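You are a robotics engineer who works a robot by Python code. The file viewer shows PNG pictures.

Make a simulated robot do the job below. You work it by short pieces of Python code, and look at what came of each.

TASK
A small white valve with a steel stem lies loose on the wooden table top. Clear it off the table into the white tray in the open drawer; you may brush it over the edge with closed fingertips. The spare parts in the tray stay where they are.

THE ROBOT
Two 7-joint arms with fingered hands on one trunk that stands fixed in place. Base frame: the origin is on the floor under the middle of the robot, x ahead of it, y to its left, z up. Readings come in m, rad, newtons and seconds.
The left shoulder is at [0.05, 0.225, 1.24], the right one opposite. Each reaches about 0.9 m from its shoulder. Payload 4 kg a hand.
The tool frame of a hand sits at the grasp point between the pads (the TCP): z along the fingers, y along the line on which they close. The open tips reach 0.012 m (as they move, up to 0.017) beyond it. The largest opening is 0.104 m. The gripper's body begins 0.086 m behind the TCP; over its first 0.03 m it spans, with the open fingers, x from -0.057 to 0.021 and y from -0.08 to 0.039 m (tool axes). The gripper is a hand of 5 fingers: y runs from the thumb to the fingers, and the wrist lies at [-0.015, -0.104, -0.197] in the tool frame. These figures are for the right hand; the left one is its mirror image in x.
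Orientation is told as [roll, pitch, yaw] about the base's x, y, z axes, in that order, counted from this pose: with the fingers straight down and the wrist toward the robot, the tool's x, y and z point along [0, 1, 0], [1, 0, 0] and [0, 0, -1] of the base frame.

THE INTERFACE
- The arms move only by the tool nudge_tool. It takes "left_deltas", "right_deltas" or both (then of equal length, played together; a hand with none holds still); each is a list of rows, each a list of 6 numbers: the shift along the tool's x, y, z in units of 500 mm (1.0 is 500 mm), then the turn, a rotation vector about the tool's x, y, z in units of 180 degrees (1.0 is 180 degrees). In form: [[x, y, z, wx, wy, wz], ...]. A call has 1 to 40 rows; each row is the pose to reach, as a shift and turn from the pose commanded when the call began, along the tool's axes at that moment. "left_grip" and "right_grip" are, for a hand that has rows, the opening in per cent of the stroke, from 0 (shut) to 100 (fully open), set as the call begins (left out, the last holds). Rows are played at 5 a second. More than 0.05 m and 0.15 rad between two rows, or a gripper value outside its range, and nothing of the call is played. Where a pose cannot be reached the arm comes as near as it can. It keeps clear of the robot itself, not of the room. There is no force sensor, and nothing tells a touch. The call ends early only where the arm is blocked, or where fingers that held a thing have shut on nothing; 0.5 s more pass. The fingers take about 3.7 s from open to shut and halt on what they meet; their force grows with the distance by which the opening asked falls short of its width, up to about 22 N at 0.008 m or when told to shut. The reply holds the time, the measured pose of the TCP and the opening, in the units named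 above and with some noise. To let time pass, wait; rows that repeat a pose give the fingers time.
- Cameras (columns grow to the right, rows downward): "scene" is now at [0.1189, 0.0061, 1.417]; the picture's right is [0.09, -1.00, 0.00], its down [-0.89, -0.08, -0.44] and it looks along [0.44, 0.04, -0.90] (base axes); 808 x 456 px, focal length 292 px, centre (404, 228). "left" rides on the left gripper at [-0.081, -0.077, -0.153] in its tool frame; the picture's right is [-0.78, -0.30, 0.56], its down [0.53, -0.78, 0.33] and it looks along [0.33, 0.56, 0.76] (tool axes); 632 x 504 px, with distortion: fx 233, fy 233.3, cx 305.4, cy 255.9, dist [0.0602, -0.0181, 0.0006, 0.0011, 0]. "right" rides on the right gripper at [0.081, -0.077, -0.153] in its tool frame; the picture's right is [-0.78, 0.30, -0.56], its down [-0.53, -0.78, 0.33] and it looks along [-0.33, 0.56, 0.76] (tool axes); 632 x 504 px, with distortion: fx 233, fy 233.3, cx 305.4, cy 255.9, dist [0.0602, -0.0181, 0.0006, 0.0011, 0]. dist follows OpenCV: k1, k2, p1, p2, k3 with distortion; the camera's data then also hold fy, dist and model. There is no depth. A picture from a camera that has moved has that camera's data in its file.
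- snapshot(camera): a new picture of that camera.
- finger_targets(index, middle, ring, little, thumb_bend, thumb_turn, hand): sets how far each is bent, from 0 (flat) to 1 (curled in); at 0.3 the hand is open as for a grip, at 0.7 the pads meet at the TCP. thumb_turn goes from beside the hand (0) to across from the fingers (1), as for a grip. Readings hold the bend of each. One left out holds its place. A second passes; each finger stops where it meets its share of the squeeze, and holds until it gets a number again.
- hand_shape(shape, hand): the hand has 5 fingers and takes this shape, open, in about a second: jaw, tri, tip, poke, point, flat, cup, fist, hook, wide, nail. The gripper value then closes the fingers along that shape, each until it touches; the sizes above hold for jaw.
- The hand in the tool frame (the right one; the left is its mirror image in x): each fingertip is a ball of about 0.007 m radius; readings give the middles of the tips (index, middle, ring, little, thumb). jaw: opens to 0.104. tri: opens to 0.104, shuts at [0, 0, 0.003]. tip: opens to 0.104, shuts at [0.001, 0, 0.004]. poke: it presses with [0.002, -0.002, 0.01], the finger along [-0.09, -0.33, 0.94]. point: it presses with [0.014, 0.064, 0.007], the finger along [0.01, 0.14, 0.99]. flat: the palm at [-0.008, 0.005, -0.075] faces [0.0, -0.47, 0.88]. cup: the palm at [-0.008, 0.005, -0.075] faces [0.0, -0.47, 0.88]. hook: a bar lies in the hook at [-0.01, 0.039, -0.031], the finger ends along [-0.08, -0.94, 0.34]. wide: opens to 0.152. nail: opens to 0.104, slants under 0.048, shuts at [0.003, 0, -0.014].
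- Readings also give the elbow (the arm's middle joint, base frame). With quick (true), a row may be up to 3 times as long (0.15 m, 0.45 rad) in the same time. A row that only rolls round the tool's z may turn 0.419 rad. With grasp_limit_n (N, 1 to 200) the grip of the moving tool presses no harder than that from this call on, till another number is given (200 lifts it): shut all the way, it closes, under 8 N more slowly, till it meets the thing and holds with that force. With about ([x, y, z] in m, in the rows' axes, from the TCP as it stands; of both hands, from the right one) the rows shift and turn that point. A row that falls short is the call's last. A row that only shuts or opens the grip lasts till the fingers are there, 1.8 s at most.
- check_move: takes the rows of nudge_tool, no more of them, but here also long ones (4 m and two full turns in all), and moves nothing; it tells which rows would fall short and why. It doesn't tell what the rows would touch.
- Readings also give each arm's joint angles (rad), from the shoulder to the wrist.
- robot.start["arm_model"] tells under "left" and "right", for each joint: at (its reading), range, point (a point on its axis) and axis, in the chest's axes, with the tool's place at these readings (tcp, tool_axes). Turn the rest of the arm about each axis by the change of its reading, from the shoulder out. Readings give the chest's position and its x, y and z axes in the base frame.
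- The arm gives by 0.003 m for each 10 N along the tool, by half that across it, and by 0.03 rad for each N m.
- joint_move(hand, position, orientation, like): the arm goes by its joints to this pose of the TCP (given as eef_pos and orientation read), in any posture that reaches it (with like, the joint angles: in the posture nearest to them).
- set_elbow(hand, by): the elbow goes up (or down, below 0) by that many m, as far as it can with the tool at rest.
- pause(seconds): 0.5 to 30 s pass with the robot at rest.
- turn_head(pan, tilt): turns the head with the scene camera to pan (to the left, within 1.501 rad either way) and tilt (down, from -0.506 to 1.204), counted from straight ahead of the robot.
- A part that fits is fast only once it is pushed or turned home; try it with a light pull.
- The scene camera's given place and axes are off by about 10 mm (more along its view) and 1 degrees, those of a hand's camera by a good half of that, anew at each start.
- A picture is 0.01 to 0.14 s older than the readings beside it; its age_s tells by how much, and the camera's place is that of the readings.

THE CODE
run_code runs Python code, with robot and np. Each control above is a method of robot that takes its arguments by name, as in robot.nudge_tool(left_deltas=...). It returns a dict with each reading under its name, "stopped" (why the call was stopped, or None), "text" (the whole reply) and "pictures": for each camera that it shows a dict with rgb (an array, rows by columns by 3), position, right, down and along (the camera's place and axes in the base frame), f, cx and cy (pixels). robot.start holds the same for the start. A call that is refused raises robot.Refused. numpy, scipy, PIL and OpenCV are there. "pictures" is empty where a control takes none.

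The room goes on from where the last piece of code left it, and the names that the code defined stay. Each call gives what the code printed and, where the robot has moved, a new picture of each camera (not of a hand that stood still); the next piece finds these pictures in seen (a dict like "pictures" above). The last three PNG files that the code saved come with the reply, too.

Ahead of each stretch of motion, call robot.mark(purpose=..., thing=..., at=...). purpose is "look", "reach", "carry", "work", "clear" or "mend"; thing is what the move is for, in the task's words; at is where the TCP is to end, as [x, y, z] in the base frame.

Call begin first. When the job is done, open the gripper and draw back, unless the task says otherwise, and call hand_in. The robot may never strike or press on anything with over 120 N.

Request:
begin()

```text
The code runs in /workdir/runs/start0.
time: 0.0
left_eef_pos: [0.4605, 0.4802, 1.0297]
left_orientation: [0.0, 0.001, 0.409]
left_opening: 0.1037
left_shape: jaw
left_bend: [0.3, 0.3, 0.3, 0.3, 0.3, 0.97]
left_fingertips: [[-0.0059, 0.0578, 0.0028], [0.0109, 0.0589, 0.004], [0.0274, 0.0607, 0.0003], [0.0428, 0.0573, -0.0192], [-0.0001, -0.0592, 0.0022]]
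left_joint angles: [0.026, 1.08, 0.281, 2.066, 0.815, -1.552, 0.656]
left_elbow: [0.0728, 0.5355, 1.0776]
right_eef_pos: [0.5692, 0.0001, 0.9552]
right_orientation: [-0.001, 0.0, 0.407]
right_opening: 0.1038
right_shape: jaw
right_bend: [0.3, 0.3, 0.3, 0.3, 0.3, 0.97]
right_fingertips: [[0.0067, 0.0582, 0.0037], [-0.0107, 0.0589, 0.004], [-0.0285, 0.0585, 0.0], [-0.0429, 0.0571, -0.0193], [0.0, -0.0588, 0.0027]]
right_joint angles: [0.895, 0.326, -0.96, 1.737, 0.562, -1.438, 0.623]
right_elbow: [0.3228, -0.3228, 1.0357]
chest position: [-0.0004, -0.0003, 1.2404]
chest axes: [[1.0, 0.0, 0.0], [0.0, 1.0, 0.0], [0.0, 0.0, 1.0]]
head pan, tilt: [0.089, 1.11]
at 0 s; pictures: scene, right, left
```

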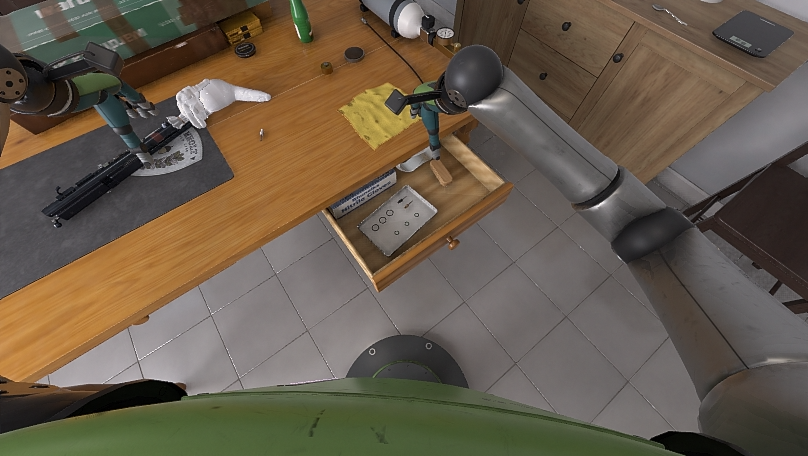

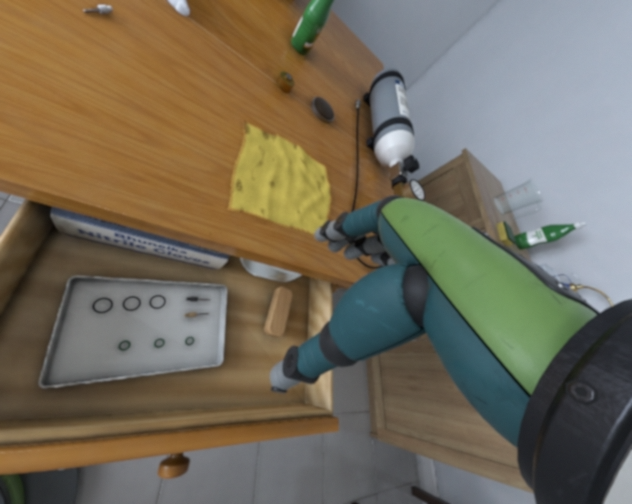

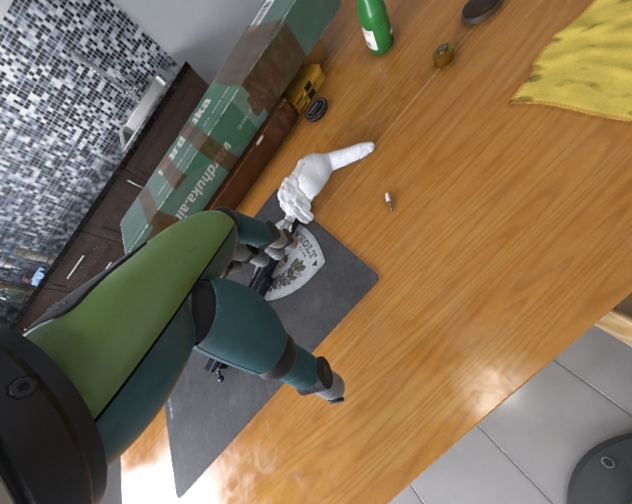

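```python
import cv2, json
from PIL import Image
P=robot.start['pictures']
for k,v in P.items():
    print(k,{a:b for a,b in v.items() if a!='rgb'})
print(robot.start['arm_model'])
def crop(p,box,s,name):
    im=Image.fromarray(p['rgb']).crop(box); im=im.resize((im.width*s,im.height*s),Image.BICUBIC); im.save(name)
crop(P['scene'],(220,70,540,310),4,'a.png')
crop(P['left'],(360,170,420,230),12,'b.png')
crop(P['right'],(70,0,130,40),12,'c.png')
```

```text
scene {'position': array([0.1189, 0.0061, 1.417 ]), 'right': array([ 0.0882, -0.9961,  0.    ]), 'down': array([-0.8921, -0.079 , -0.4449]), 'along': array([ 0.4432,  0.0392, -0.8956]), 'f': 292.2, 'cx': 404.0, 'cy': 228.0, 'age_s': 0.017}
right {'position': array([0.4667, 0.0445, 1.1075]), 'right': array([ 0.5796, -0.5954,  0.5565]), 'down': array([-0.5016, -0.7988, -0.3323]), 'along': array([ 0.6423, -0.0864, -0.7615]), 'f': 233.0, 'cx': 305.4, 'cy': 255.9, 'fy': 233.3, 'dist': array([ 0.0602, -0.0181,  0.0006,  0.0011,  0.    ]), 'model': 'radial', 'age_s': 0.015}
left {'position': array([0.4215, 0.375 , 1.1813]), 'right': array([ 0.0352, -0.8296, -0.5572]), 'down': array([-0.9263,  0.1822, -0.3298]), 'along': array([ 0.3752,  0.5277, -0.7621]), 'f': 233.0, 'cx': 305.4, 'cy': 255.9, 'fy': 233.3, 'dist': array([ 0.0602, -0.0181,  0.0006,  0.0011,  0.    ]), 'model': 'radial', 'age_s': 0.037}
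{'left': {'at': [0.02601, 1.07949, 0.28135, 2.06577, 0.81507, -1.55125, 0.65555], 'range': [[-1.15192, 2.96706], [-0.40143, 2.56563], [-2.56563, 2.56563], [0.03491, 2.51327], [-2.86234, 2.86234], [-2.00713, 2.00713], [-3.00197, 3.00197]], 'point': [[0.05, 0.155, 0.0], [0.05, 0.225, 0.0], [0.0513, 0.3176, -0.0495], [0.0734, 0.5362, -0.1597], [0.1707, 0.5209, -0.1167], [0.3578, 0.4528, -0.0132], [0.3882, 0.466, -0.0571]], 'axis': [[0.0, -1.0, 0.0], [0.9997, 0.0, 0.026], [-0.0123, -0.8817, 0.4716], [0.2996, -0.4532, -0.8396], [-0.8337, 0.3035, -0.4613], [-0.1322, -0.9208, -0.3669], [-0.5524, -0.2389, 0.7986]], 'slides': [False, False, False, False, False, False, False], 'tcp': [0.4596, 0.4805, -0.2104], 'tool_axes': [[-0.3969, 0.9179, 0.0], [0.9179, 0.3969, 0.0001], [0.0001, 0.0, -1.0]]}, 'right': {'at': [0.89466, 0.32568, -0.95958, 1.7373, 0.56165, -1.43763, 0.62396], 'range': [[-1.15192, 2.96706], [-0.40143, 2.56563], [-2.56563, 2.56563], [0.03491, 2.51327], [-2.86234, 2.86234], [-2.00713, 2.00713], [-3.00197, 3.00197]], 'point': [[0.05, -0.155, 0.0], [0.05, -0.225, 0.0], [0.1276, -0.2586, -0.0623], [0.3199, -0.3215, -0.2018], [0.3821, -0.2388, -0.1727], [0.4793, -0.0552, -0.0878], [0.5097, -0.0421, -0.1318]], 'axis': [[0.0, -1.0, 0.0], [-0.6258, 0.0, -0.78], [0.739, -0.32, -0.5929], [0.3692, -0.5437, 0.7537], [0.4332, 0.8182, 0.378], [0.7504, -0.5598, 0.3516], [0.5524, 0.2389, -0.7986]], 'slides': [False, False, False, False, False, False, False], 'tcp': [0.5692, 0.0, -0.2851], 'tool_axes': [[-0.3969, 0.9179, 0.0], [0.9179, 0.3969, 0.0], [0.0, 0.0, -1.0]]}}
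at 0 s; pictures: a.png, b.png, c.png
```

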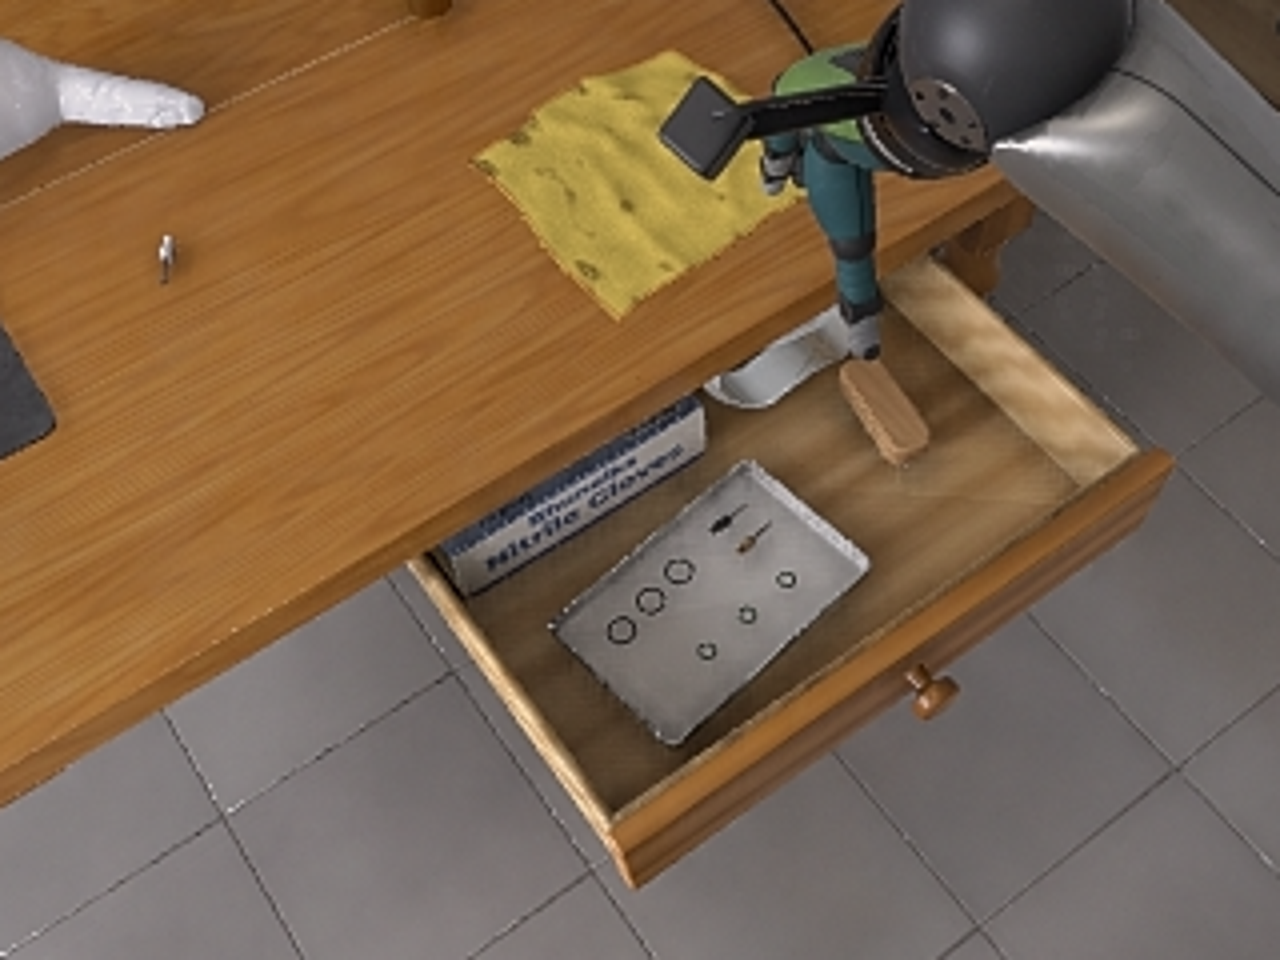

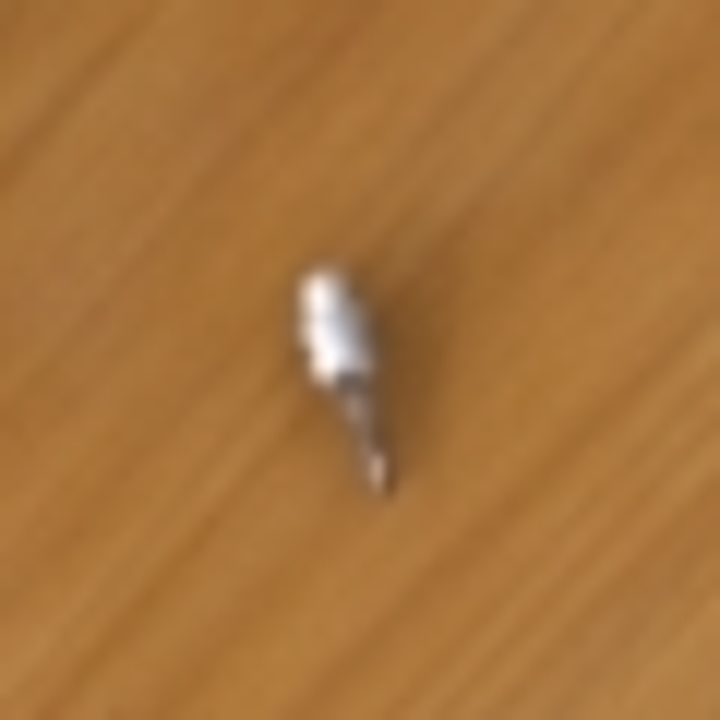

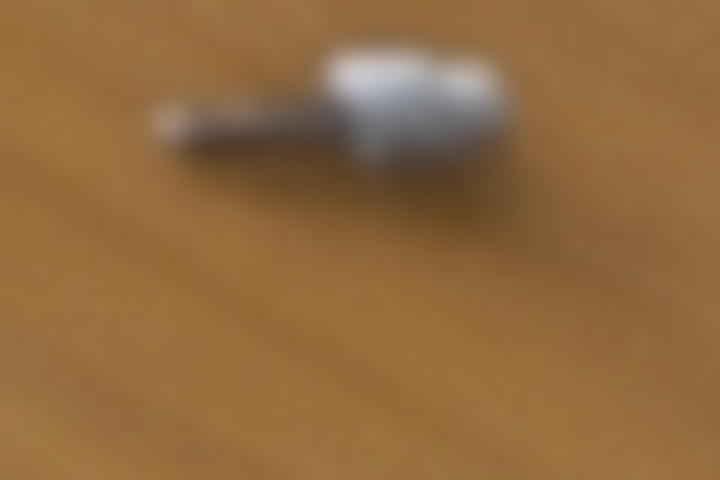

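```python
def ray(p,uv):
    uv=np.array(uv,float)
    if 'dist' in p:
        K=np.array([[p['f'],0,p['cx']],[0,p['fy'],p['cy']],[0,0,1]])
        x,y=cv2.undistortPointsIter(uv.reshape(1,1,2),K,np.array(p['dist']),None,None,(3,100,1e-10)).ravel()
    else:
        x=(uv[0]-p['cx'])/p['f']; y=(uv[1]-p['cy'])/p['f']
    d=x*np.array(p['right'])+y*np.array(p['down'])+np.array(p['along'])
    return np.array(p['position']),d/np.linalg.norm(d)
def proj(p,X):
    d=np.array(X)-p['position']; c=np.array([d@p['right'],d@p['down'],d@p['along']])
    if 'dist' in p:
        K=np.array([[p['f'],0,p['cx']],[0,p['fy'],p['cy']],[0,0,1]])
        return cv2.projectPoints(c.reshape(1,3),np.zeros(3),np.zeros(3),K,np.array(p['dist']))[0].ravel()
    return np.array([p['cx']+p['f']*c[0]/c[2],p['cy']+p['f']*c[1]/c[2]])
def tri(obs):
    A=np.zeros((3,3));b=np.zeros(3)
    for p,uv in obs:
        o,d=ray(p,uv);M=np.eye(3)-np.outer(d,d);A+=M;b+=M@o
    X=np.linalg.solve(A,b)
    return X.round(4),[(proj(p,X)-uv).round(1) for p,uv in obs]
def onz(p,uv,z):
    o,d=ray(p,uv);return (o+d*(z-o[2])/d[2]).round(4)
S,L,R=P['scene'],P['left'],P['right']
print('head',tri([(S,(261.5,132)),(L,(387.3,196.6)),(R,(104.5,8.3))]),tri([(L,(387.3,196.6)),(R,(104.5,8.3))]))
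print('stem end',tri([(S,(260.7,140)),(L,(391.3,210.2)),(R,(83,10))]),tri([(L,(391.3,210.2)),(R,(83,10))]))
print('cloth corner',tri([(S,(337.5,109.5)),(L,(511,101)),(R,(247.5,123))]),tri([(L,(511,101)),(R,(247.5,123))]))
print('cloth corner2',tri([(S,(374.5,149.5)),(R,(228.5,208.5))]))
for n,a,b in [('t1',(357.5,226),(70,277)),('t2',(407,185),(227,286)),('t3',(437,210.5),(223,365)),('t4',(388,255.5),(40,387))]:
    print(n,tri([(S,a),(R,b)]))
crop(R,(0,180,350,490),4,'a.png')
crop(L,(340,0,632,150),4,'b.png')
```

```text
head (array([0.6928, 0.4598, 0.8021]), [array([ 0. , -1.4]), array([-0.4, -0.7]), array([-2.8,  2.4])]) (array([0.6934, 0.4589, 0.8045]), [array([-0.4, -1.8]), array([-2.1,  1.1])])
stem end (array([0.6645, 0.4554, 0.7996]), [array([-0.4, -1. ]), array([-0.2, -1.2]), array([-2.5,  2.7])]) (array([0.6647, 0.4552, 0.8018]), [array([-0.4, -1.9]), array([-2.4,  1.1])])
cloth corner (array([0.8032, 0.2653, 0.7945]), [array([ 0.1, -0.3]), array([-0.1, -2.9]), array([-2.3,  1.3])]) (array([0.8036, 0.2651, 0.7947]), [array([-0. , -3.2]), array([-2. ,  1.3])])
cloth corner2 (array([0.6636, 0.1385, 0.7925]), [array([-0.9, -0.7]), array([0.2, 2.1])])
t1 (array([0.4766, 0.1733, 0.6869]), [array([-1.7, -0.7]), array([1.7, 3.5])])
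t2 (array([0.6379, 0.0459, 0.6675]), [array([-1.,  0.]), array([1.2, 1.2])])
t3 (array([ 0.5482, -0.0513,  0.68  ]), [array([-0.3,  0.1]), array([0.4, 0.2])])
t4 (array([0.3962, 0.0774, 0.6837]), [array([-1.4, -0.2]), array([2.4, 2.5])])
at 0 s; pictures: a.png, b.png
```

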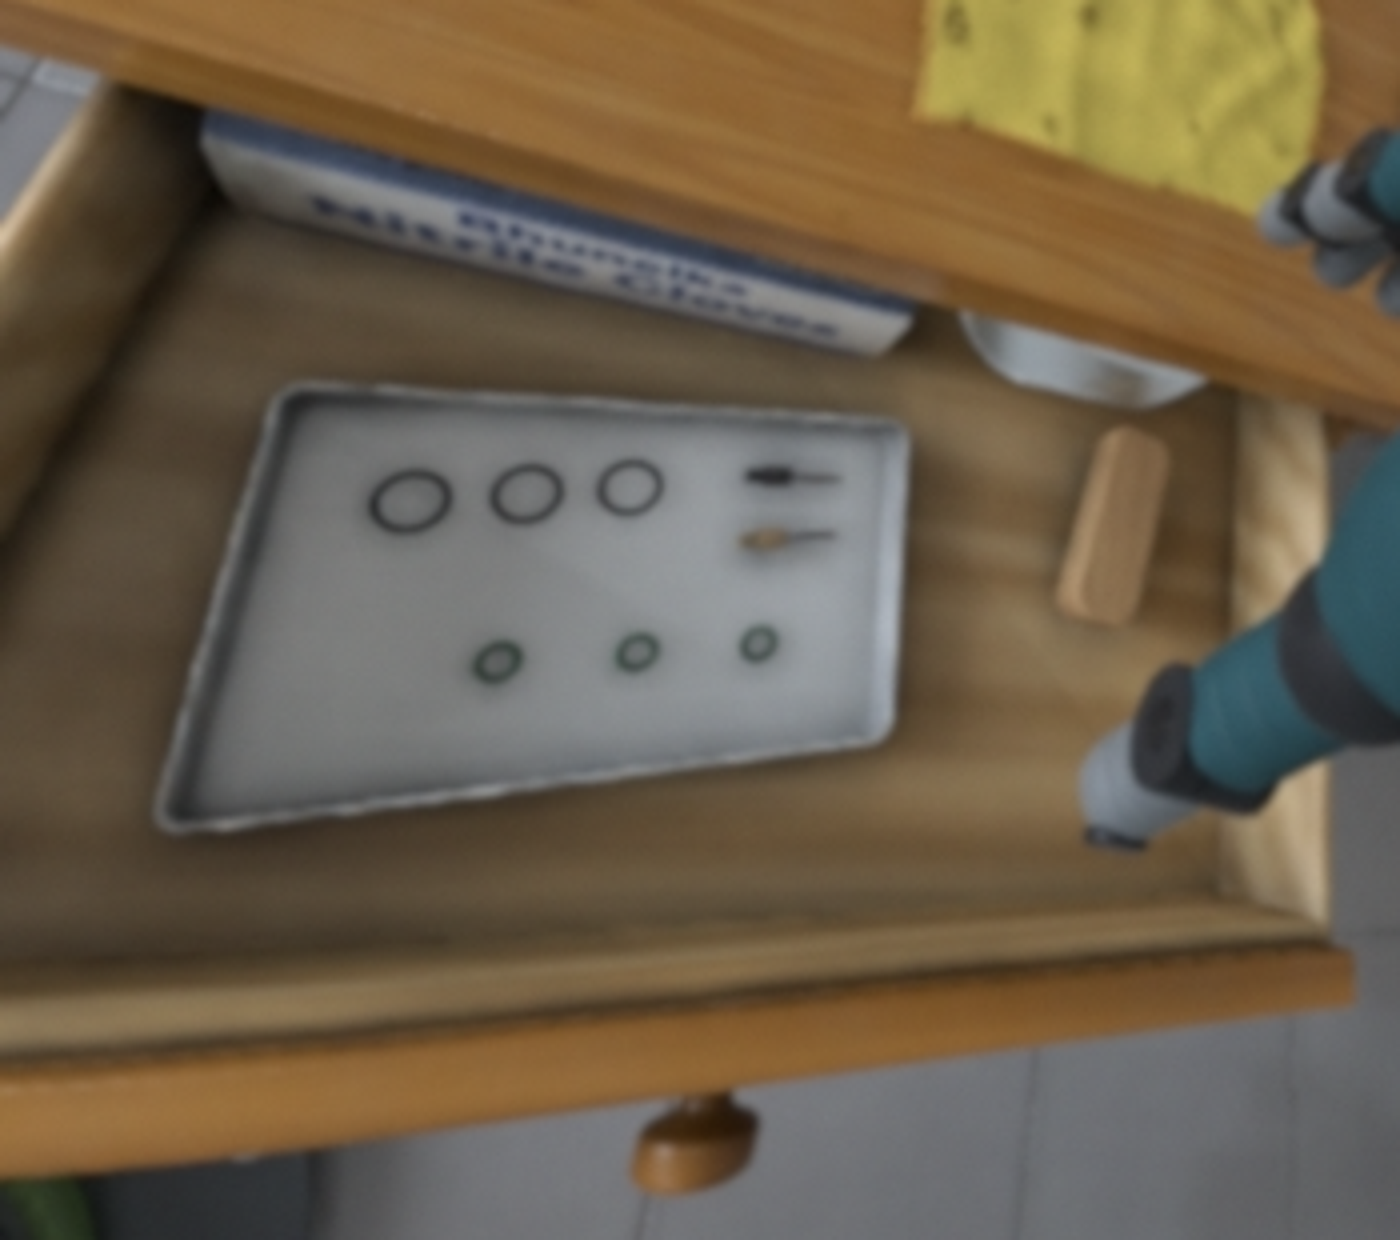

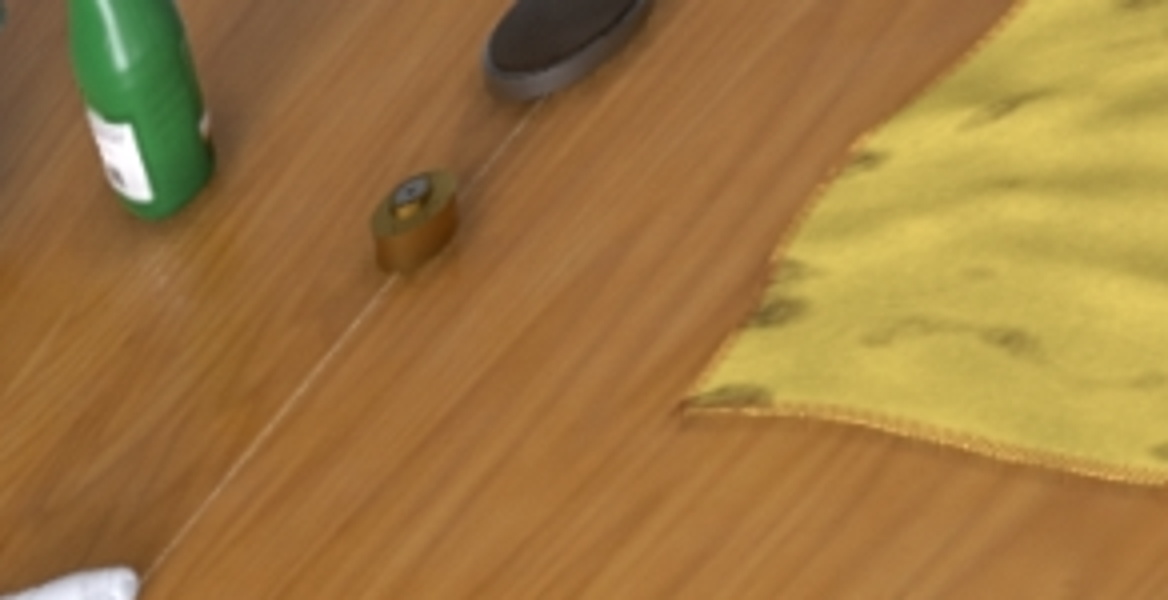

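```python
def projN(p,X):
    d=X-p['position']; c=np.stack([d@p['right'],d@p['down'],d@p['along']],-1)
    x=c[...,0]/c[...,2];y=c[...,1]/c[...,2]
    if 'dist' in p:
        k1,k2,p1,p2,k3=p['dist'];r2=x*x+y*y
        k=1+k1*r2+k2*r2*r2
        xd=x*k+2*p1*x*y+p2*(r2+2*x*x); yd=y*k+p1*(r2+2*y*y)+2*p2*x*y
        u=p['cx']+p['f']*xd; v=p['cy']+p['fy']*yd
        u=np.where((r2>3.2)|(c[...,2]<0),-10,u)
        return u,v
    return p['cx']+p['f']*x,p['cy']+p['f']*y
def ortho(p,z,xr,yr,res=0.001,grid=0.05):
    xs=np.arange(xr[1],xr[0],-res);ys=np.arange(yr[1],yr[0],-res)
    X=np.stack(list(np.meshgrid(xs,ys,indexing='ij'))+[np.full((len(xs),len(ys)),z)],-1)
    u,v=projN(p,X)
    im=cv2.remap(np.ascontiguousarray(p['rgb']),u.astype('f4'),v.astype('f4'),cv2.INTER_CUBIC)
    ov=im.copy()
    for x in np.arange(np.ceil(xr[0]/grid)*grid,xr[1],grid):
        r=int(round((xr[1]-x)/res));cv2.line(ov,(0,r),(im.shape[1],r),(0,255,255),1);cv2.putText(im,'%.3f'%x,(2,r-2),0,0.4,(255,255,0),1);cv2.putText(ov,'%.3f'%x,(2,r-2),0,0.4,(255,255,0),1)
    for y in np.arange(np.ceil(yr[0]/grid)*grid,yr[1],grid):
        c=int(round((yr[1]-y)/res));cv2.line(ov,(c,0),(c,im.shape[0]),(0,255,255),1);cv2.putText(im,'%.3f'%y,(c+2,12),0,0.4,(255,255,0),1);cv2.putText(ov,'%.3f'%y,(c+2,12),0,0.4,(255,255,0),1)
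    return cv2.addWeighted(im,0.7,ov,0.3,0)
a=np.hstack([ortho(p,0.795,(0.3,0.9),(-0.1,0.7)) for p in (S,L)])
Image.fromarray(a).save('a.png')
a=np.hstack([ortho(p,0.665,(0.3,0.8),(-0.2,0.35),0.0007) for p in (S,R)])
Image.fromarray(a).save('b.png')
for n,a,b in [('o1',(375.2,227.2),(102.3,305)),('o2',(382.3,220),(131.3,303)),('o3',(389.5,212.5),(157.2,301.5)),('g1',(396.5,232.3),(124,345)),('g2',(406.5,223.3),(159,342.7)),('g3',(416,214.5),(189.3,340.5))]:
    print(n,tri([(S,a),(R,b)]))
```

```text
o1 (array([0.4834, 0.125 , 0.6727]), [array([-1.5, -0.4]), array([1.8, 2.7])])
o2 (array([0.5097, 0.108 , 0.6693]), [array([-1.4, -0.3]), array([1.7, 2.3])])
o3 (array([0.5357, 0.0897, 0.67  ]), [array([-1.4, -0.2]), array([1.6, 2.1])])
g1 (array([0.4734, 0.0631, 0.6694]), [array([-1.5, -0.1]), array([2.1, 2.2])])
g2 (array([0.5047, 0.0368, 0.6682]), [array([-1.3,  0. ]), array([1.9, 1.7])])
g3 (array([0.5362, 0.011 , 0.6675]), [array([-1.1,  0.1]), array([1.6, 1.3])])
at 0 s; pictures: a.png, b.png
```

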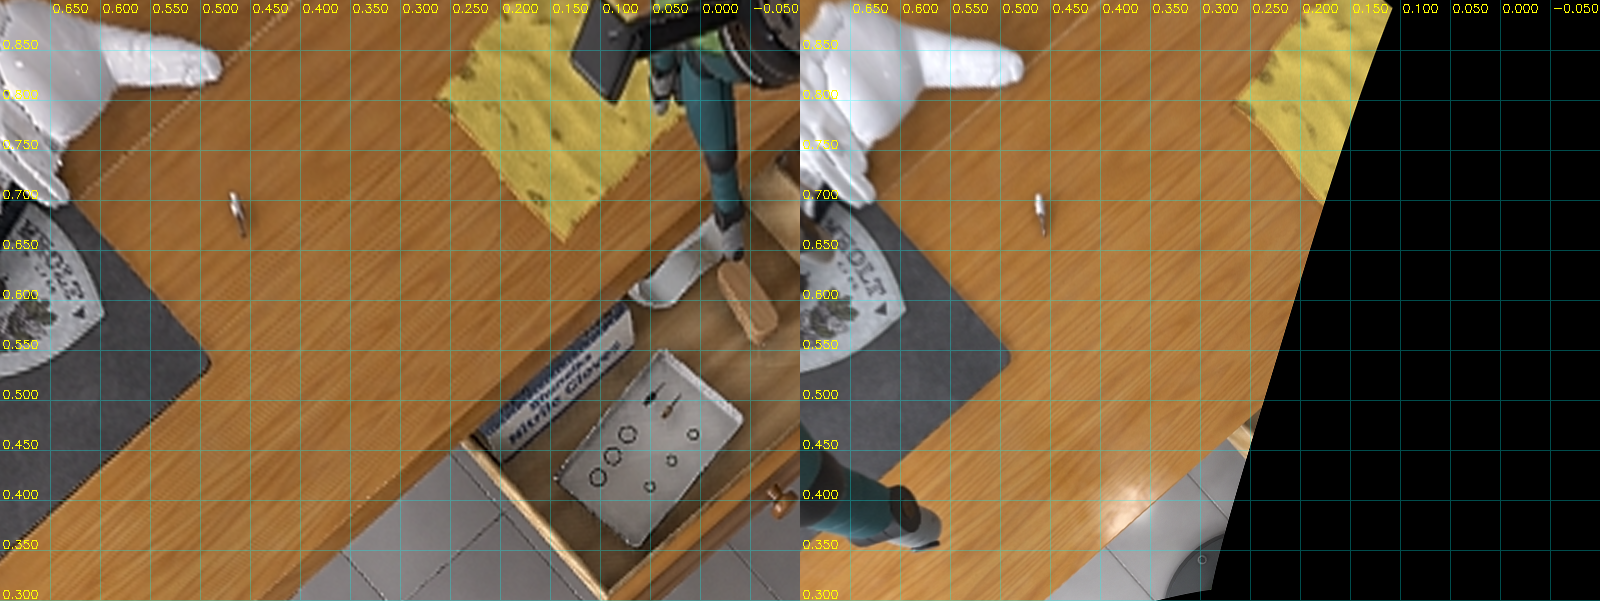

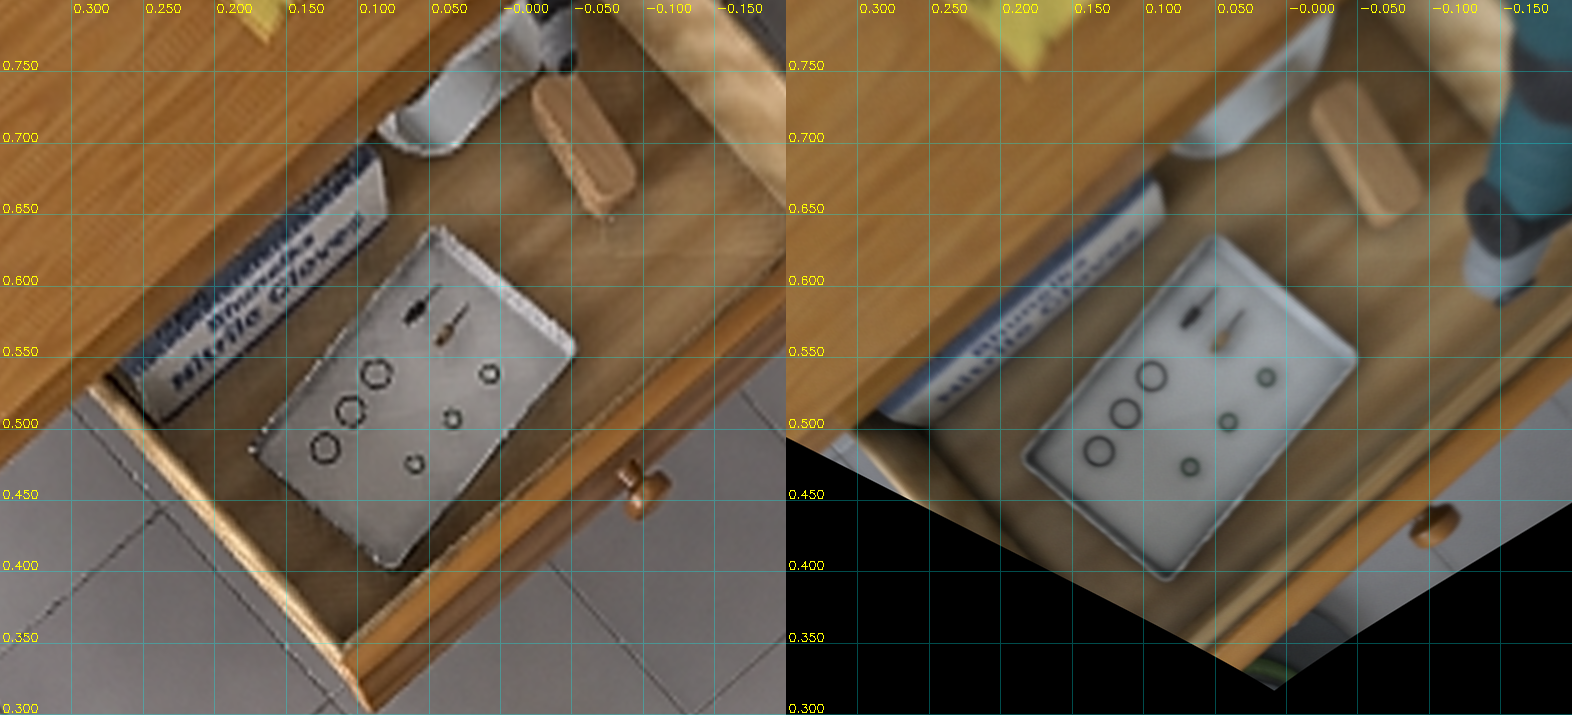

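```python
from scipy.spatial.transform import Rotation as Rot, Slerp
R0=np.array([[0,1,0],[1,0,0],[0,0,-1.]]).T
def Rof(rpy): return Rot.from_euler('xyz',rpy).as_matrix()@R0
def Ryt(yaw,tilt=0,tx=0):
    return Rof([0,0,np.radians(yaw)])@Rot.from_euler('y',tilt,degrees=True).as_matrix()@Rot.from_euler('x',tx,degrees=True).as_matrix()
def row(p0,Ra,p,Rb):
    return list(Ra.T@(np.array(p)-p0)/0.5)+list(Rot.from_matrix(Ra.T@Rb).as_rotvec()/np.pi)
cur_p=np.array(robot.start['left_eef_pos']);cur_R=Rof(robot.start['left_orientation'])
for n,a,b in [('front top right outer',(512.5,184),(338,419)),('front inner right',(504,183),(331,414)),('side top back',(454,134.5),(331,283))]:
    print(n,tri([(S,a),(R,b)]))
for z in (0.74,0.76):
    print(z,[onz(S,uv,z) for uv in [(373,275.5),(376,284),(324,210),(504,183),(512.5,184)]])
print(onz(L,(386.2,192.5),0.801),onz(L,(391.3,210.5),0.798),onz(S,(261.7,128.7),0.801),onz(S,(260.7,140),0.798),onz(R,(111,8.3),0.801),onz(R,(83,10),0.798))
for yaw,t in [(100,0),(100,-8),(100,-12),(100,-16),(90,0),(90,-5),(90,-10),(85,-5),(80,0),(70,0),(-80,20),(-80,30),(-70,25)]:
    Rb=Ryt(yaw,t);p=np.array([0.691,0.459,0.79])
    w=p+Rb@[0.015,-0.104,-0.197]
    r=robot.check_move(left_deltas=[row(cur_p,cur_R,p+[0,0,0.06],Rb),row(cur_p,cur_R,p,Rb)])
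    print(yaw,t,w.round(3),np.linalg.norm(w-[0.05,0.225,1.24]).round(3),r['text'])
```

```text
front top right outer (array([ 0.6302, -0.2606,  0.7193]), [array([-0.5,  0.7]), array([ 1.3, -0.1])])
front inner right (array([ 0.6182, -0.2301,  0.7374]), [array([-0.6,  0.7]), array([ 1.4, -0.1])])
side top back (array([ 0.8383, -0.0959,  0.686 ]), [array([-0.3,  0.5]), array([ 0.7, -0.2])])
0.74 [array([0.3209, 0.0985, 0.74  ]), array([0.301 , 0.0886, 0.74  ]), array([0.4885, 0.2531, 0.74  ]), array([ 0.6188, -0.2309,  0.74  ]), array([ 0.6175, -0.2544,  0.74  ])]
0.76 [array([0.3149, 0.0957, 0.76  ]), array([0.2956, 0.0862, 0.76  ]), array([0.4776, 0.2458, 0.76  ]), array([ 0.6041, -0.2239,  0.76  ]), array([ 0.6028, -0.2467,  0.76  ])]
[0.7014 0.4605 0.801 ] [0.6623 0.4558 0.798 ] [0.701  0.4622 0.801 ] [0.6623 0.4543 0.798 ] [0.7095 0.4677 0.801 ] [0.6713 0.4627 0.798 ]
100 0 [0.694 0.354 0.987] 0.704 left hand would fall short: row 2 (row 2: the arm is stretched; short by 0.057 m and 0.017 rad; no clear posture reaches the last pose from here; it does with the tool turned by [0.087, -0.524, 0.0] rad about the base axes)
left fingertips at the last pose, as now bent (base frame): [[0.686, 0.517, 0.787], [0.669, 0.515, 0.786], [0.652, 0.514, 0.79], [0.638, 0.508, 0.809], [0.701, 0.401, 0.788]]
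100 -8 [0.667 0.349 0.983] 0.68 every row is in reach
left fingertips at the last pose, as now bent (base frame): [[0.687, 0.517, 0.788], [0.67, 0.516, 0.785], [0.653, 0.514, 0.786], [0.636, 0.508, 0.803], [0.701, 0.401, 0.788]]
100 -12 [0.654 0.347 0.98 ] 0.669 every row is in reach
left fingertips at the last pose, as now bent (base frame): [[0.687, 0.517, 0.788], [0.67, 0.516, 0.784], [0.653, 0.514, 0.784], [0.635, 0.507, 0.8], [0.701, 0.401, 0.788]]
100 -16 [0.641 0.345 0.975] 0.659 every row is in reach
left fingertips at the last pose, as now bent (base frame): [[0.687, 0.518, 0.789], [0.671, 0.516, 0.783], [0.653, 0.514, 0.782], [0.635, 0.507, 0.796], [0.701, 0.401, 0.788]]
90 0 [0.676 0.355 0.987] 0.688 left hand would fall short: row 2 (row 2: joint 4 at its end (1 is at the shoulder); short by 0.013 m and 0.0 rad; no clear posture reaches the last pose from here; it does with the tool turned by [0.0, -0.524, 0.0] rad about the base axes)
left fingertips at the last pose, as now bent (base frame): [[0.696, 0.517, 0.787], [0.679, 0.518, 0.786], [0.662, 0.519, 0.79], [0.647, 0.516, 0.809], [0.69, 0.4, 0.788]]
90 -5 [0.659 0.355 0.985] 0.673 every row is in reach
left fingertips at the last pose, as now bent (base frame): [[0.697, 0.517, 0.788], [0.68, 0.518, 0.785], [0.662, 0.519, 0.788], [0.646, 0.516, 0.805], [0.69, 0.4, 0.788]]
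90 -10 [0.642 0.355 0.981] 0.659 every row is in reach
left fingertips at the last pose, as now bent (base frame): [[0.697, 0.517, 0.788], [0.68, 0.518, 0.784], [0.663, 0.519, 0.785], [0.645, 0.516, 0.801], [0.691, 0.4, 0.788]]
85 -5 [0.65  0.358 0.985] 0.665 every row is in reach
left fingertips at the last pose, as now bent (base frame): [[0.702, 0.516, 0.788], [0.685, 0.519, 0.785], [0.668, 0.521, 0.788], [0.651, 0.52, 0.805], [0.685, 0.4, 0.788]]
80 0 [0.658 0.359 0.987] 0.672 every row is in reach
left fingertips at the last pose, as now bent (base frame): [[0.706, 0.515, 0.787], [0.69, 0.519, 0.786], [0.673, 0.523, 0.79], [0.658, 0.523, 0.809], [0.68, 0.401, 0.788]]
70 0 [0.641 0.366 0.987] 0.659 every row is in reach
left fingertips at the last pose, as now bent (base frame): [[0.716, 0.512, 0.787], [0.7, 0.518, 0.786], [0.685, 0.525, 0.79], [0.669, 0.528, 0.809], [0.67, 0.404, 0.788]]
-80 20 [0.62  0.552 0.98 ] 0.707 left hand would fall short: row 1, 2 (row 1: the arm is stretched; short by 0.004 m and 0.017 rad; no clear posture reaches the last pose from here; it does with the tool turned by [0.401, -0.297, 0.122] rad about the base axes)
left fingertips at the last pose, as now bent (base frame): [[0.696, 0.401, 0.785], [0.712, 0.403, 0.79], [0.727, 0.405, 0.8], [0.734, 0.409, 0.823], [0.681, 0.517, 0.788]]
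-80 30 [0.589 0.547 0.968] 0.684 every row is in reach
left fingertips at the last pose, as now bent (base frame): [[0.697, 0.401, 0.784], [0.712, 0.403, 0.792], [0.725, 0.404, 0.804], [0.727, 0.408, 0.828], [0.681, 0.518, 0.788]]
-70 25 [0.59  0.533 0.975] 0.676 every row is in reach
left fingertips at the last pose, as now bent (base frame): [[0.706, 0.403, 0.785], [0.721, 0.408, 0.791], [0.735, 0.412, 0.802], [0.739, 0.416, 0.826], [0.671, 0.515, 0.788]]
at 0 s; pictures: scene
```

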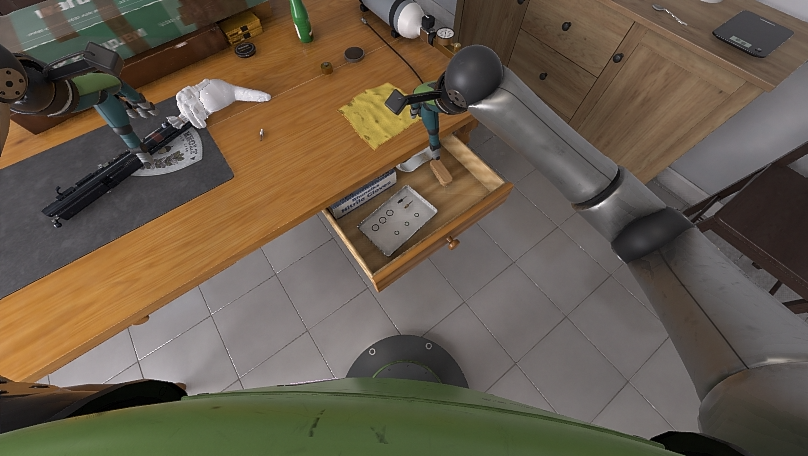

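```python
def path(pts,Rs,step=0.04,ang=0.125,nmin=2):
    """eased rows from the commanded pose through via points (spline)"""
    from scipy.interpolate import PchipInterpolator
    Pp=np.array([cur_p]+list(pts),float);RR=Rot.from_matrix([cur_R]+list(Rs))
    c=[0]
    for i in range(1,len(Pp)):
        c.append(c[-1]+max(np.linalg.norm(Pp[i]-Pp[i-1])/step,(RR[i-1].inv()*RR[i]).magnitude()/ang,1e-3))
    f=PchipInterpolator(c,Pp);sl=Slerp(c,RR)
    n=max(nmin,int(np.ceil(c[-1]))+2)
    w=np.ones(n);w[0]=w[-1]=0.35
    if n>4:w[1]=w[-2]=0.7
    s=np.clip(np.cumsum(w)/w.sum()*c[-1],0,c[-1])
    return [(f(t),sl(t).as_matrix()) for t in s]
log=[]
def play(poses,**kw):
    global cur_p,cur_R,last
    rows=[row(cur_p,cur_R,p,Rb) for p,Rb in poses]
    last=robot.nudge_tool(left_deltas=rows,**kw)
    cur_p,cur_R=np.array(poses[-1][0]),poses[-1][1]
    log.append(last)
    print('cmd',cur_p.round(4),'stopped',last['stopped'])
    print('\n'.join(l for l in last['text'].split('\n') if not l.startswith(('right','chest','head'))))
    return last
Rg=Ryt(94,-9)
pre=np.array([0.689,0.459,0.845])
robot.mark(purpose='reach',thing='small white valve',at=[0.692,0.459,0.79])
r=robot.hand_shape(shape='nail',hand='left');print(r['text'])
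poses=path([[0.64,0.46,0.91],pre],[Ryt(82,-7.5),Rg])
ck=robot.check_move(left_deltas=[row(cur_p,cur_R,p,Rb) for p,Rb in poses])['text'];print(ck)
if 'every row' in ck: r=play(poses,left_grip=24)
```

```text
time: 0.9
left_eef_pos: [0.4604, 0.4802, 1.0297]
left_orientation: [0.0, 0.001, 0.409]
left_opening: 0.1032
left_shape: nail
left_bend: [0.31, 0.9, 0.92, 0.92, 0.3, 0.97]
left_fingertips: [[-0.0009, 0.058, 0.0034], [0.0085, -0.0044, -0.0417], [0.0247, -0.0085, -0.0498], [0.0366, -0.0088, -0.0558], [-0.0001, -0.0592, 0.0022]]
left_joint angles: [0.026, 1.079, 0.281, 2.066, 0.815, -1.552, 0.656]
left_elbow: [0.0728, 0.5355, 1.0776]
right_eef_pos: [0.5692, 0.0002, 0.9552]
right_orientation: [-0.001, 0.0, 0.407]
right_opening: 0.1038
right_shape: jaw
right_bend: [0.3, 0.3, 0.3, 0.3, 0.3, 0.97]
right_fingertips: [[0.0067, 0.0582, 0.0037], [-0.0107, 0.0589, 0.004], [-0.0285, 0.0585, 0.0], [-0.0429, 0.0571, -0.0193], [0.0, -0.0588, 0.0027]]
right_joint angles: [0.895, 0.326, -0.96, 1.737, 0.562, -1.438, 0.623]
right_elbow: [0.3228, -0.3228, 1.0357]
chest position: [-0.0004, -0.0003, 1.2404]
chest axes: [[1.0, 0.0, 0.0], [0.0, 1.0, 0.0], [0.0, 0.0, 1.0]]
head pan, tilt: [0.089, 1.11]
every row is in reach
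left fingertips at the last pose, as now bent (base frame): [[0.686, 0.517, 0.842], [0.673, 0.454, 0.885], [0.656, 0.449, 0.891], [0.645, 0.447, 0.895], [0.693, 0.4, 0.843]]
cmd [0.689 0.459 0.845] stopped None
time: 4.0
left_eef_pos: [0.6902, 0.4578, 0.8447]
left_orientation: [-0.159, -0.001, 1.636]
left_opening: 0.0261
left_shape: nail
left_bend: [0.71, 0.93, 0.95, 0.96, 0.5, 1.0]
left_fingertips: [[-0.0017, 0.0207, -0.0147], [0.009, -0.0032, -0.0469], [0.0248, -0.0077, -0.0544], [0.0359, -0.0081, -0.0622], [-0.0014, -0.0211, -0.0147]]
left_joint angles: [0.899, 0.36, -0.403, 0.763, -0.124, -1.497, 1.71]
left_elbow: [0.322, 0.3391, 1.0491]
left joints allow a turn about the tool's z of: [2.443, -0.349]
at 4 s; pictures: scene, left
```

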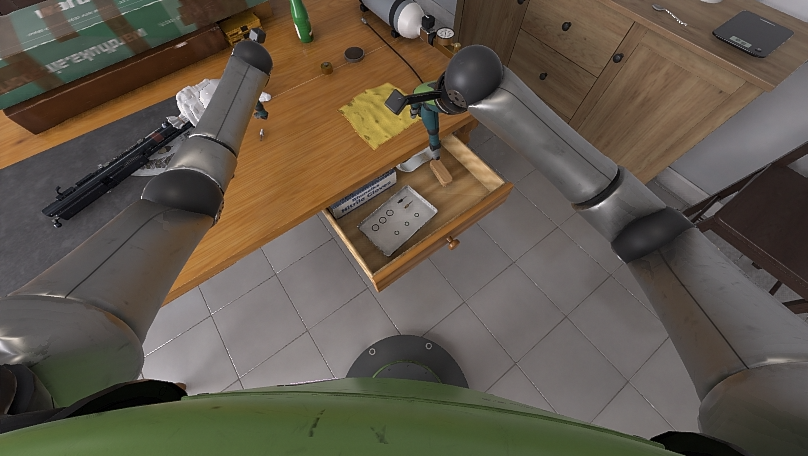

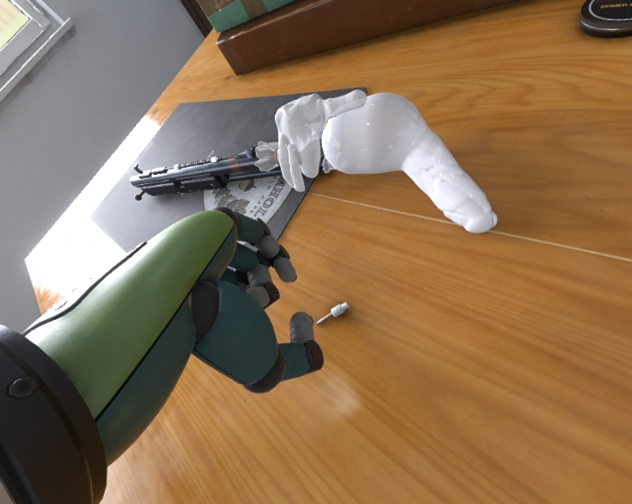

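```python
L1=seen['left'];S1=seen['scene']
print({a:b for a,b in L1.items() if a!='rgb'})
crop(L1,(250,240,370,380),8,'a.png')
crop(S1,(235,80,295,150),12,'b.png')
pm=np.array(last['left_eef_pos']);Rm=Rof(last['left_orientation'])
for t in last['left_fingertips']:
    X=pm+Rm@t;print(X.round(4),proj(L1,X).round(1),(proj(L1,X)-[250,240])*8,(proj(S1,X)-[235,80])*12)
a=np.hstack([ortho(p,0.8,(0.64,0.74),(0.41,0.51),0.0002,0.01) for p in (L,L1,S1)])
Image.fromarray(a).save('c.png')
```

```text
{'position': array([0.75  , 0.3856, 1.0088]), 'right': array([ 0.8719, -0.2372, -0.4284]), 'down': array([-0.4225, -0.8065, -0.4135]), 'along': array([-0.2475,  0.5415, -0.8034]), 'f': 233.0, 'cx': 305.4, 'cy': 255.9, 'fy': 233.3, 'dist': array([ 0.0602, -0.0181,  0.0006,  0.0011,  0.    ]), 'model': 'radial', 'age_s': 0.025}
[0.6882 0.4784 0.8595] [290.4 272.3] [323.24387048 258.07908089] [114.95433411 423.02651552]
[0.6741 0.4535 0.8896] [257.2 297.1] [ 57.72091338 456.57287358] [138.46372925 365.67387093]
[0.6577 0.4479 0.8945] [232.1 313. ] [-142.91722138  584.23597022] [127.33649326 405.16745369]
[0.6455 0.4467 0.9004] [209.9 320.1] [-321.0415025   640.93550395] [ 99.30046701 425.20934844]
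[0.6906 0.4367 0.8594] [305.6 321.9] [444.75408451 654.85510647] [304.10485328 427.53573155]
at 4 s; pictures: a.png, b.png, c.png
```

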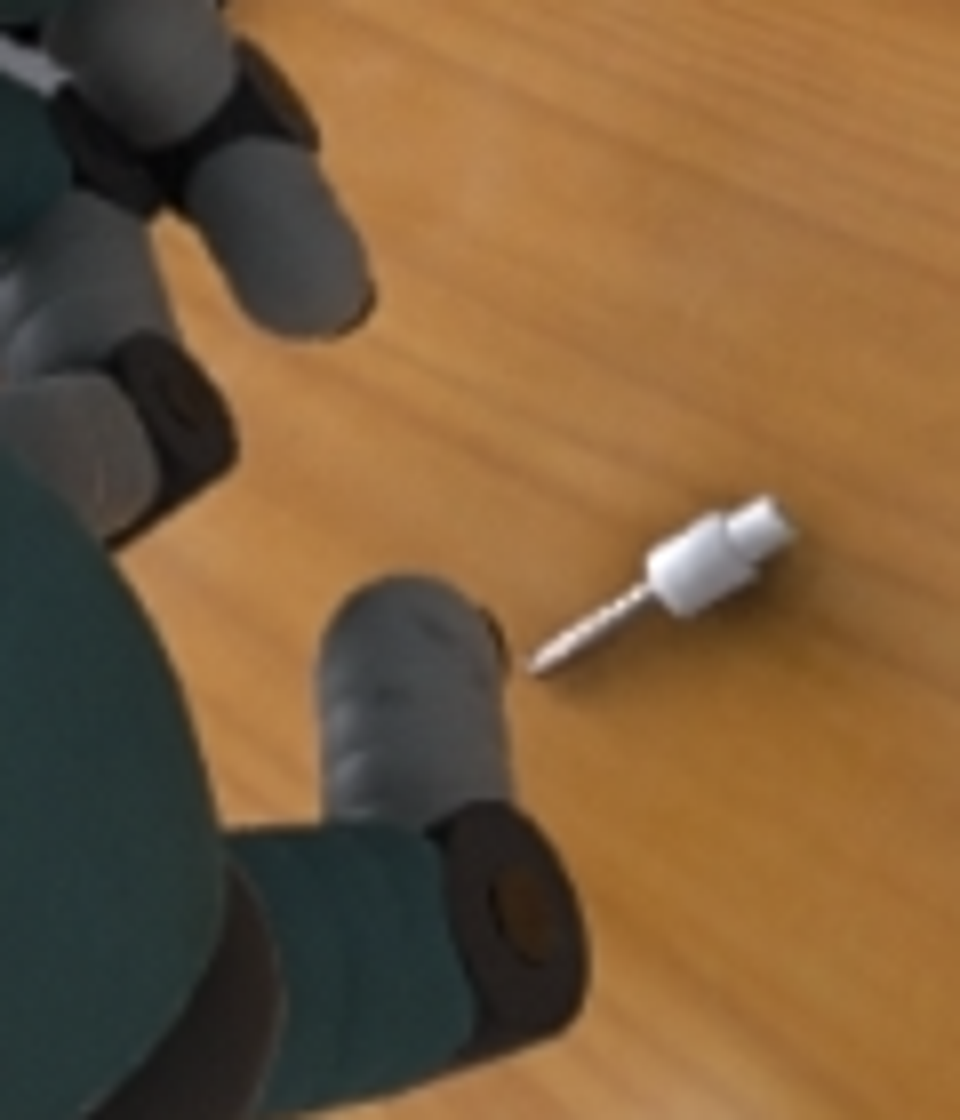

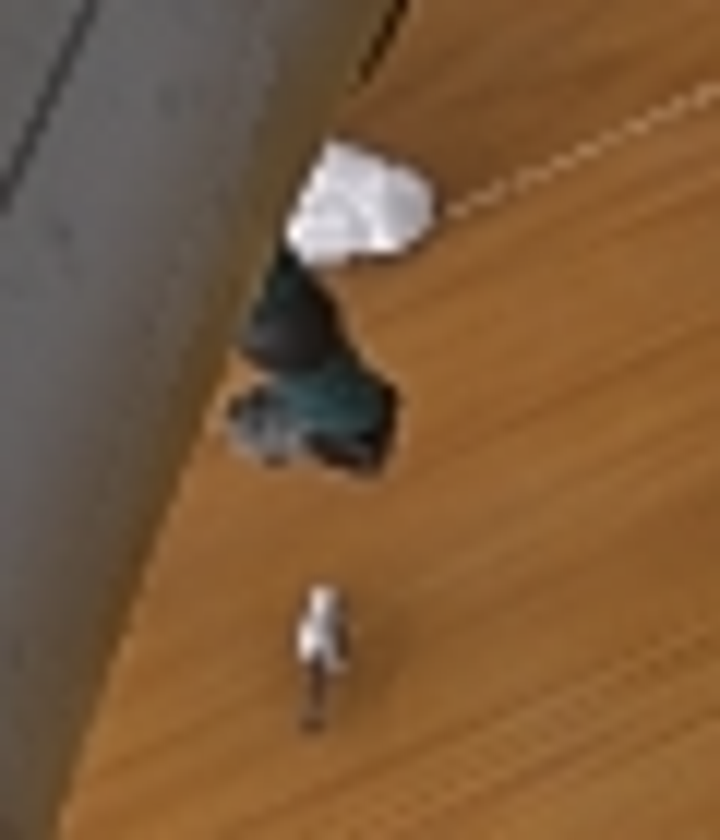

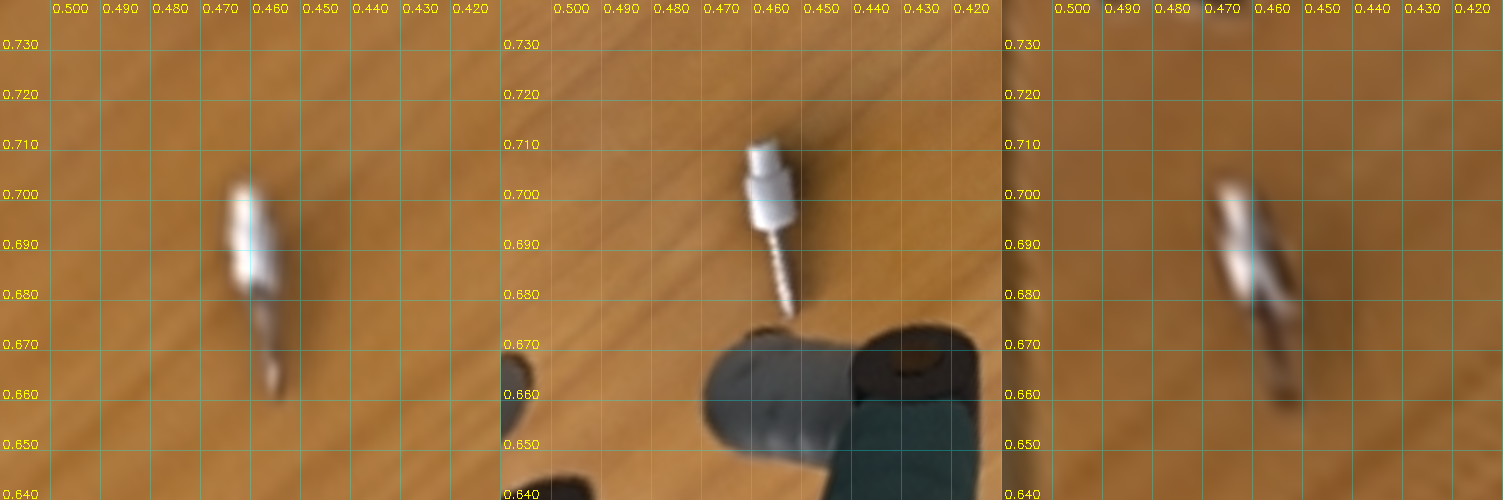

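```python
a=np.hstack([ortho(p,0.792,(0.45,0.9),(0.42,0.82),0.00075,0.05) for p in (S,L,L1)])
Image.fromarray(a).save('a.png')
Image.fromarray(L1['rgb']).resize((632*2+316,504*2+252),Image.BICUBIC).save('b.png')
Image.fromarray(L['rgb']).resize((632*2+316,504*2+252),Image.BICUBIC).save('c.png')
```

```text
at 4 s; pictures: a.png, b.png, c.png
```

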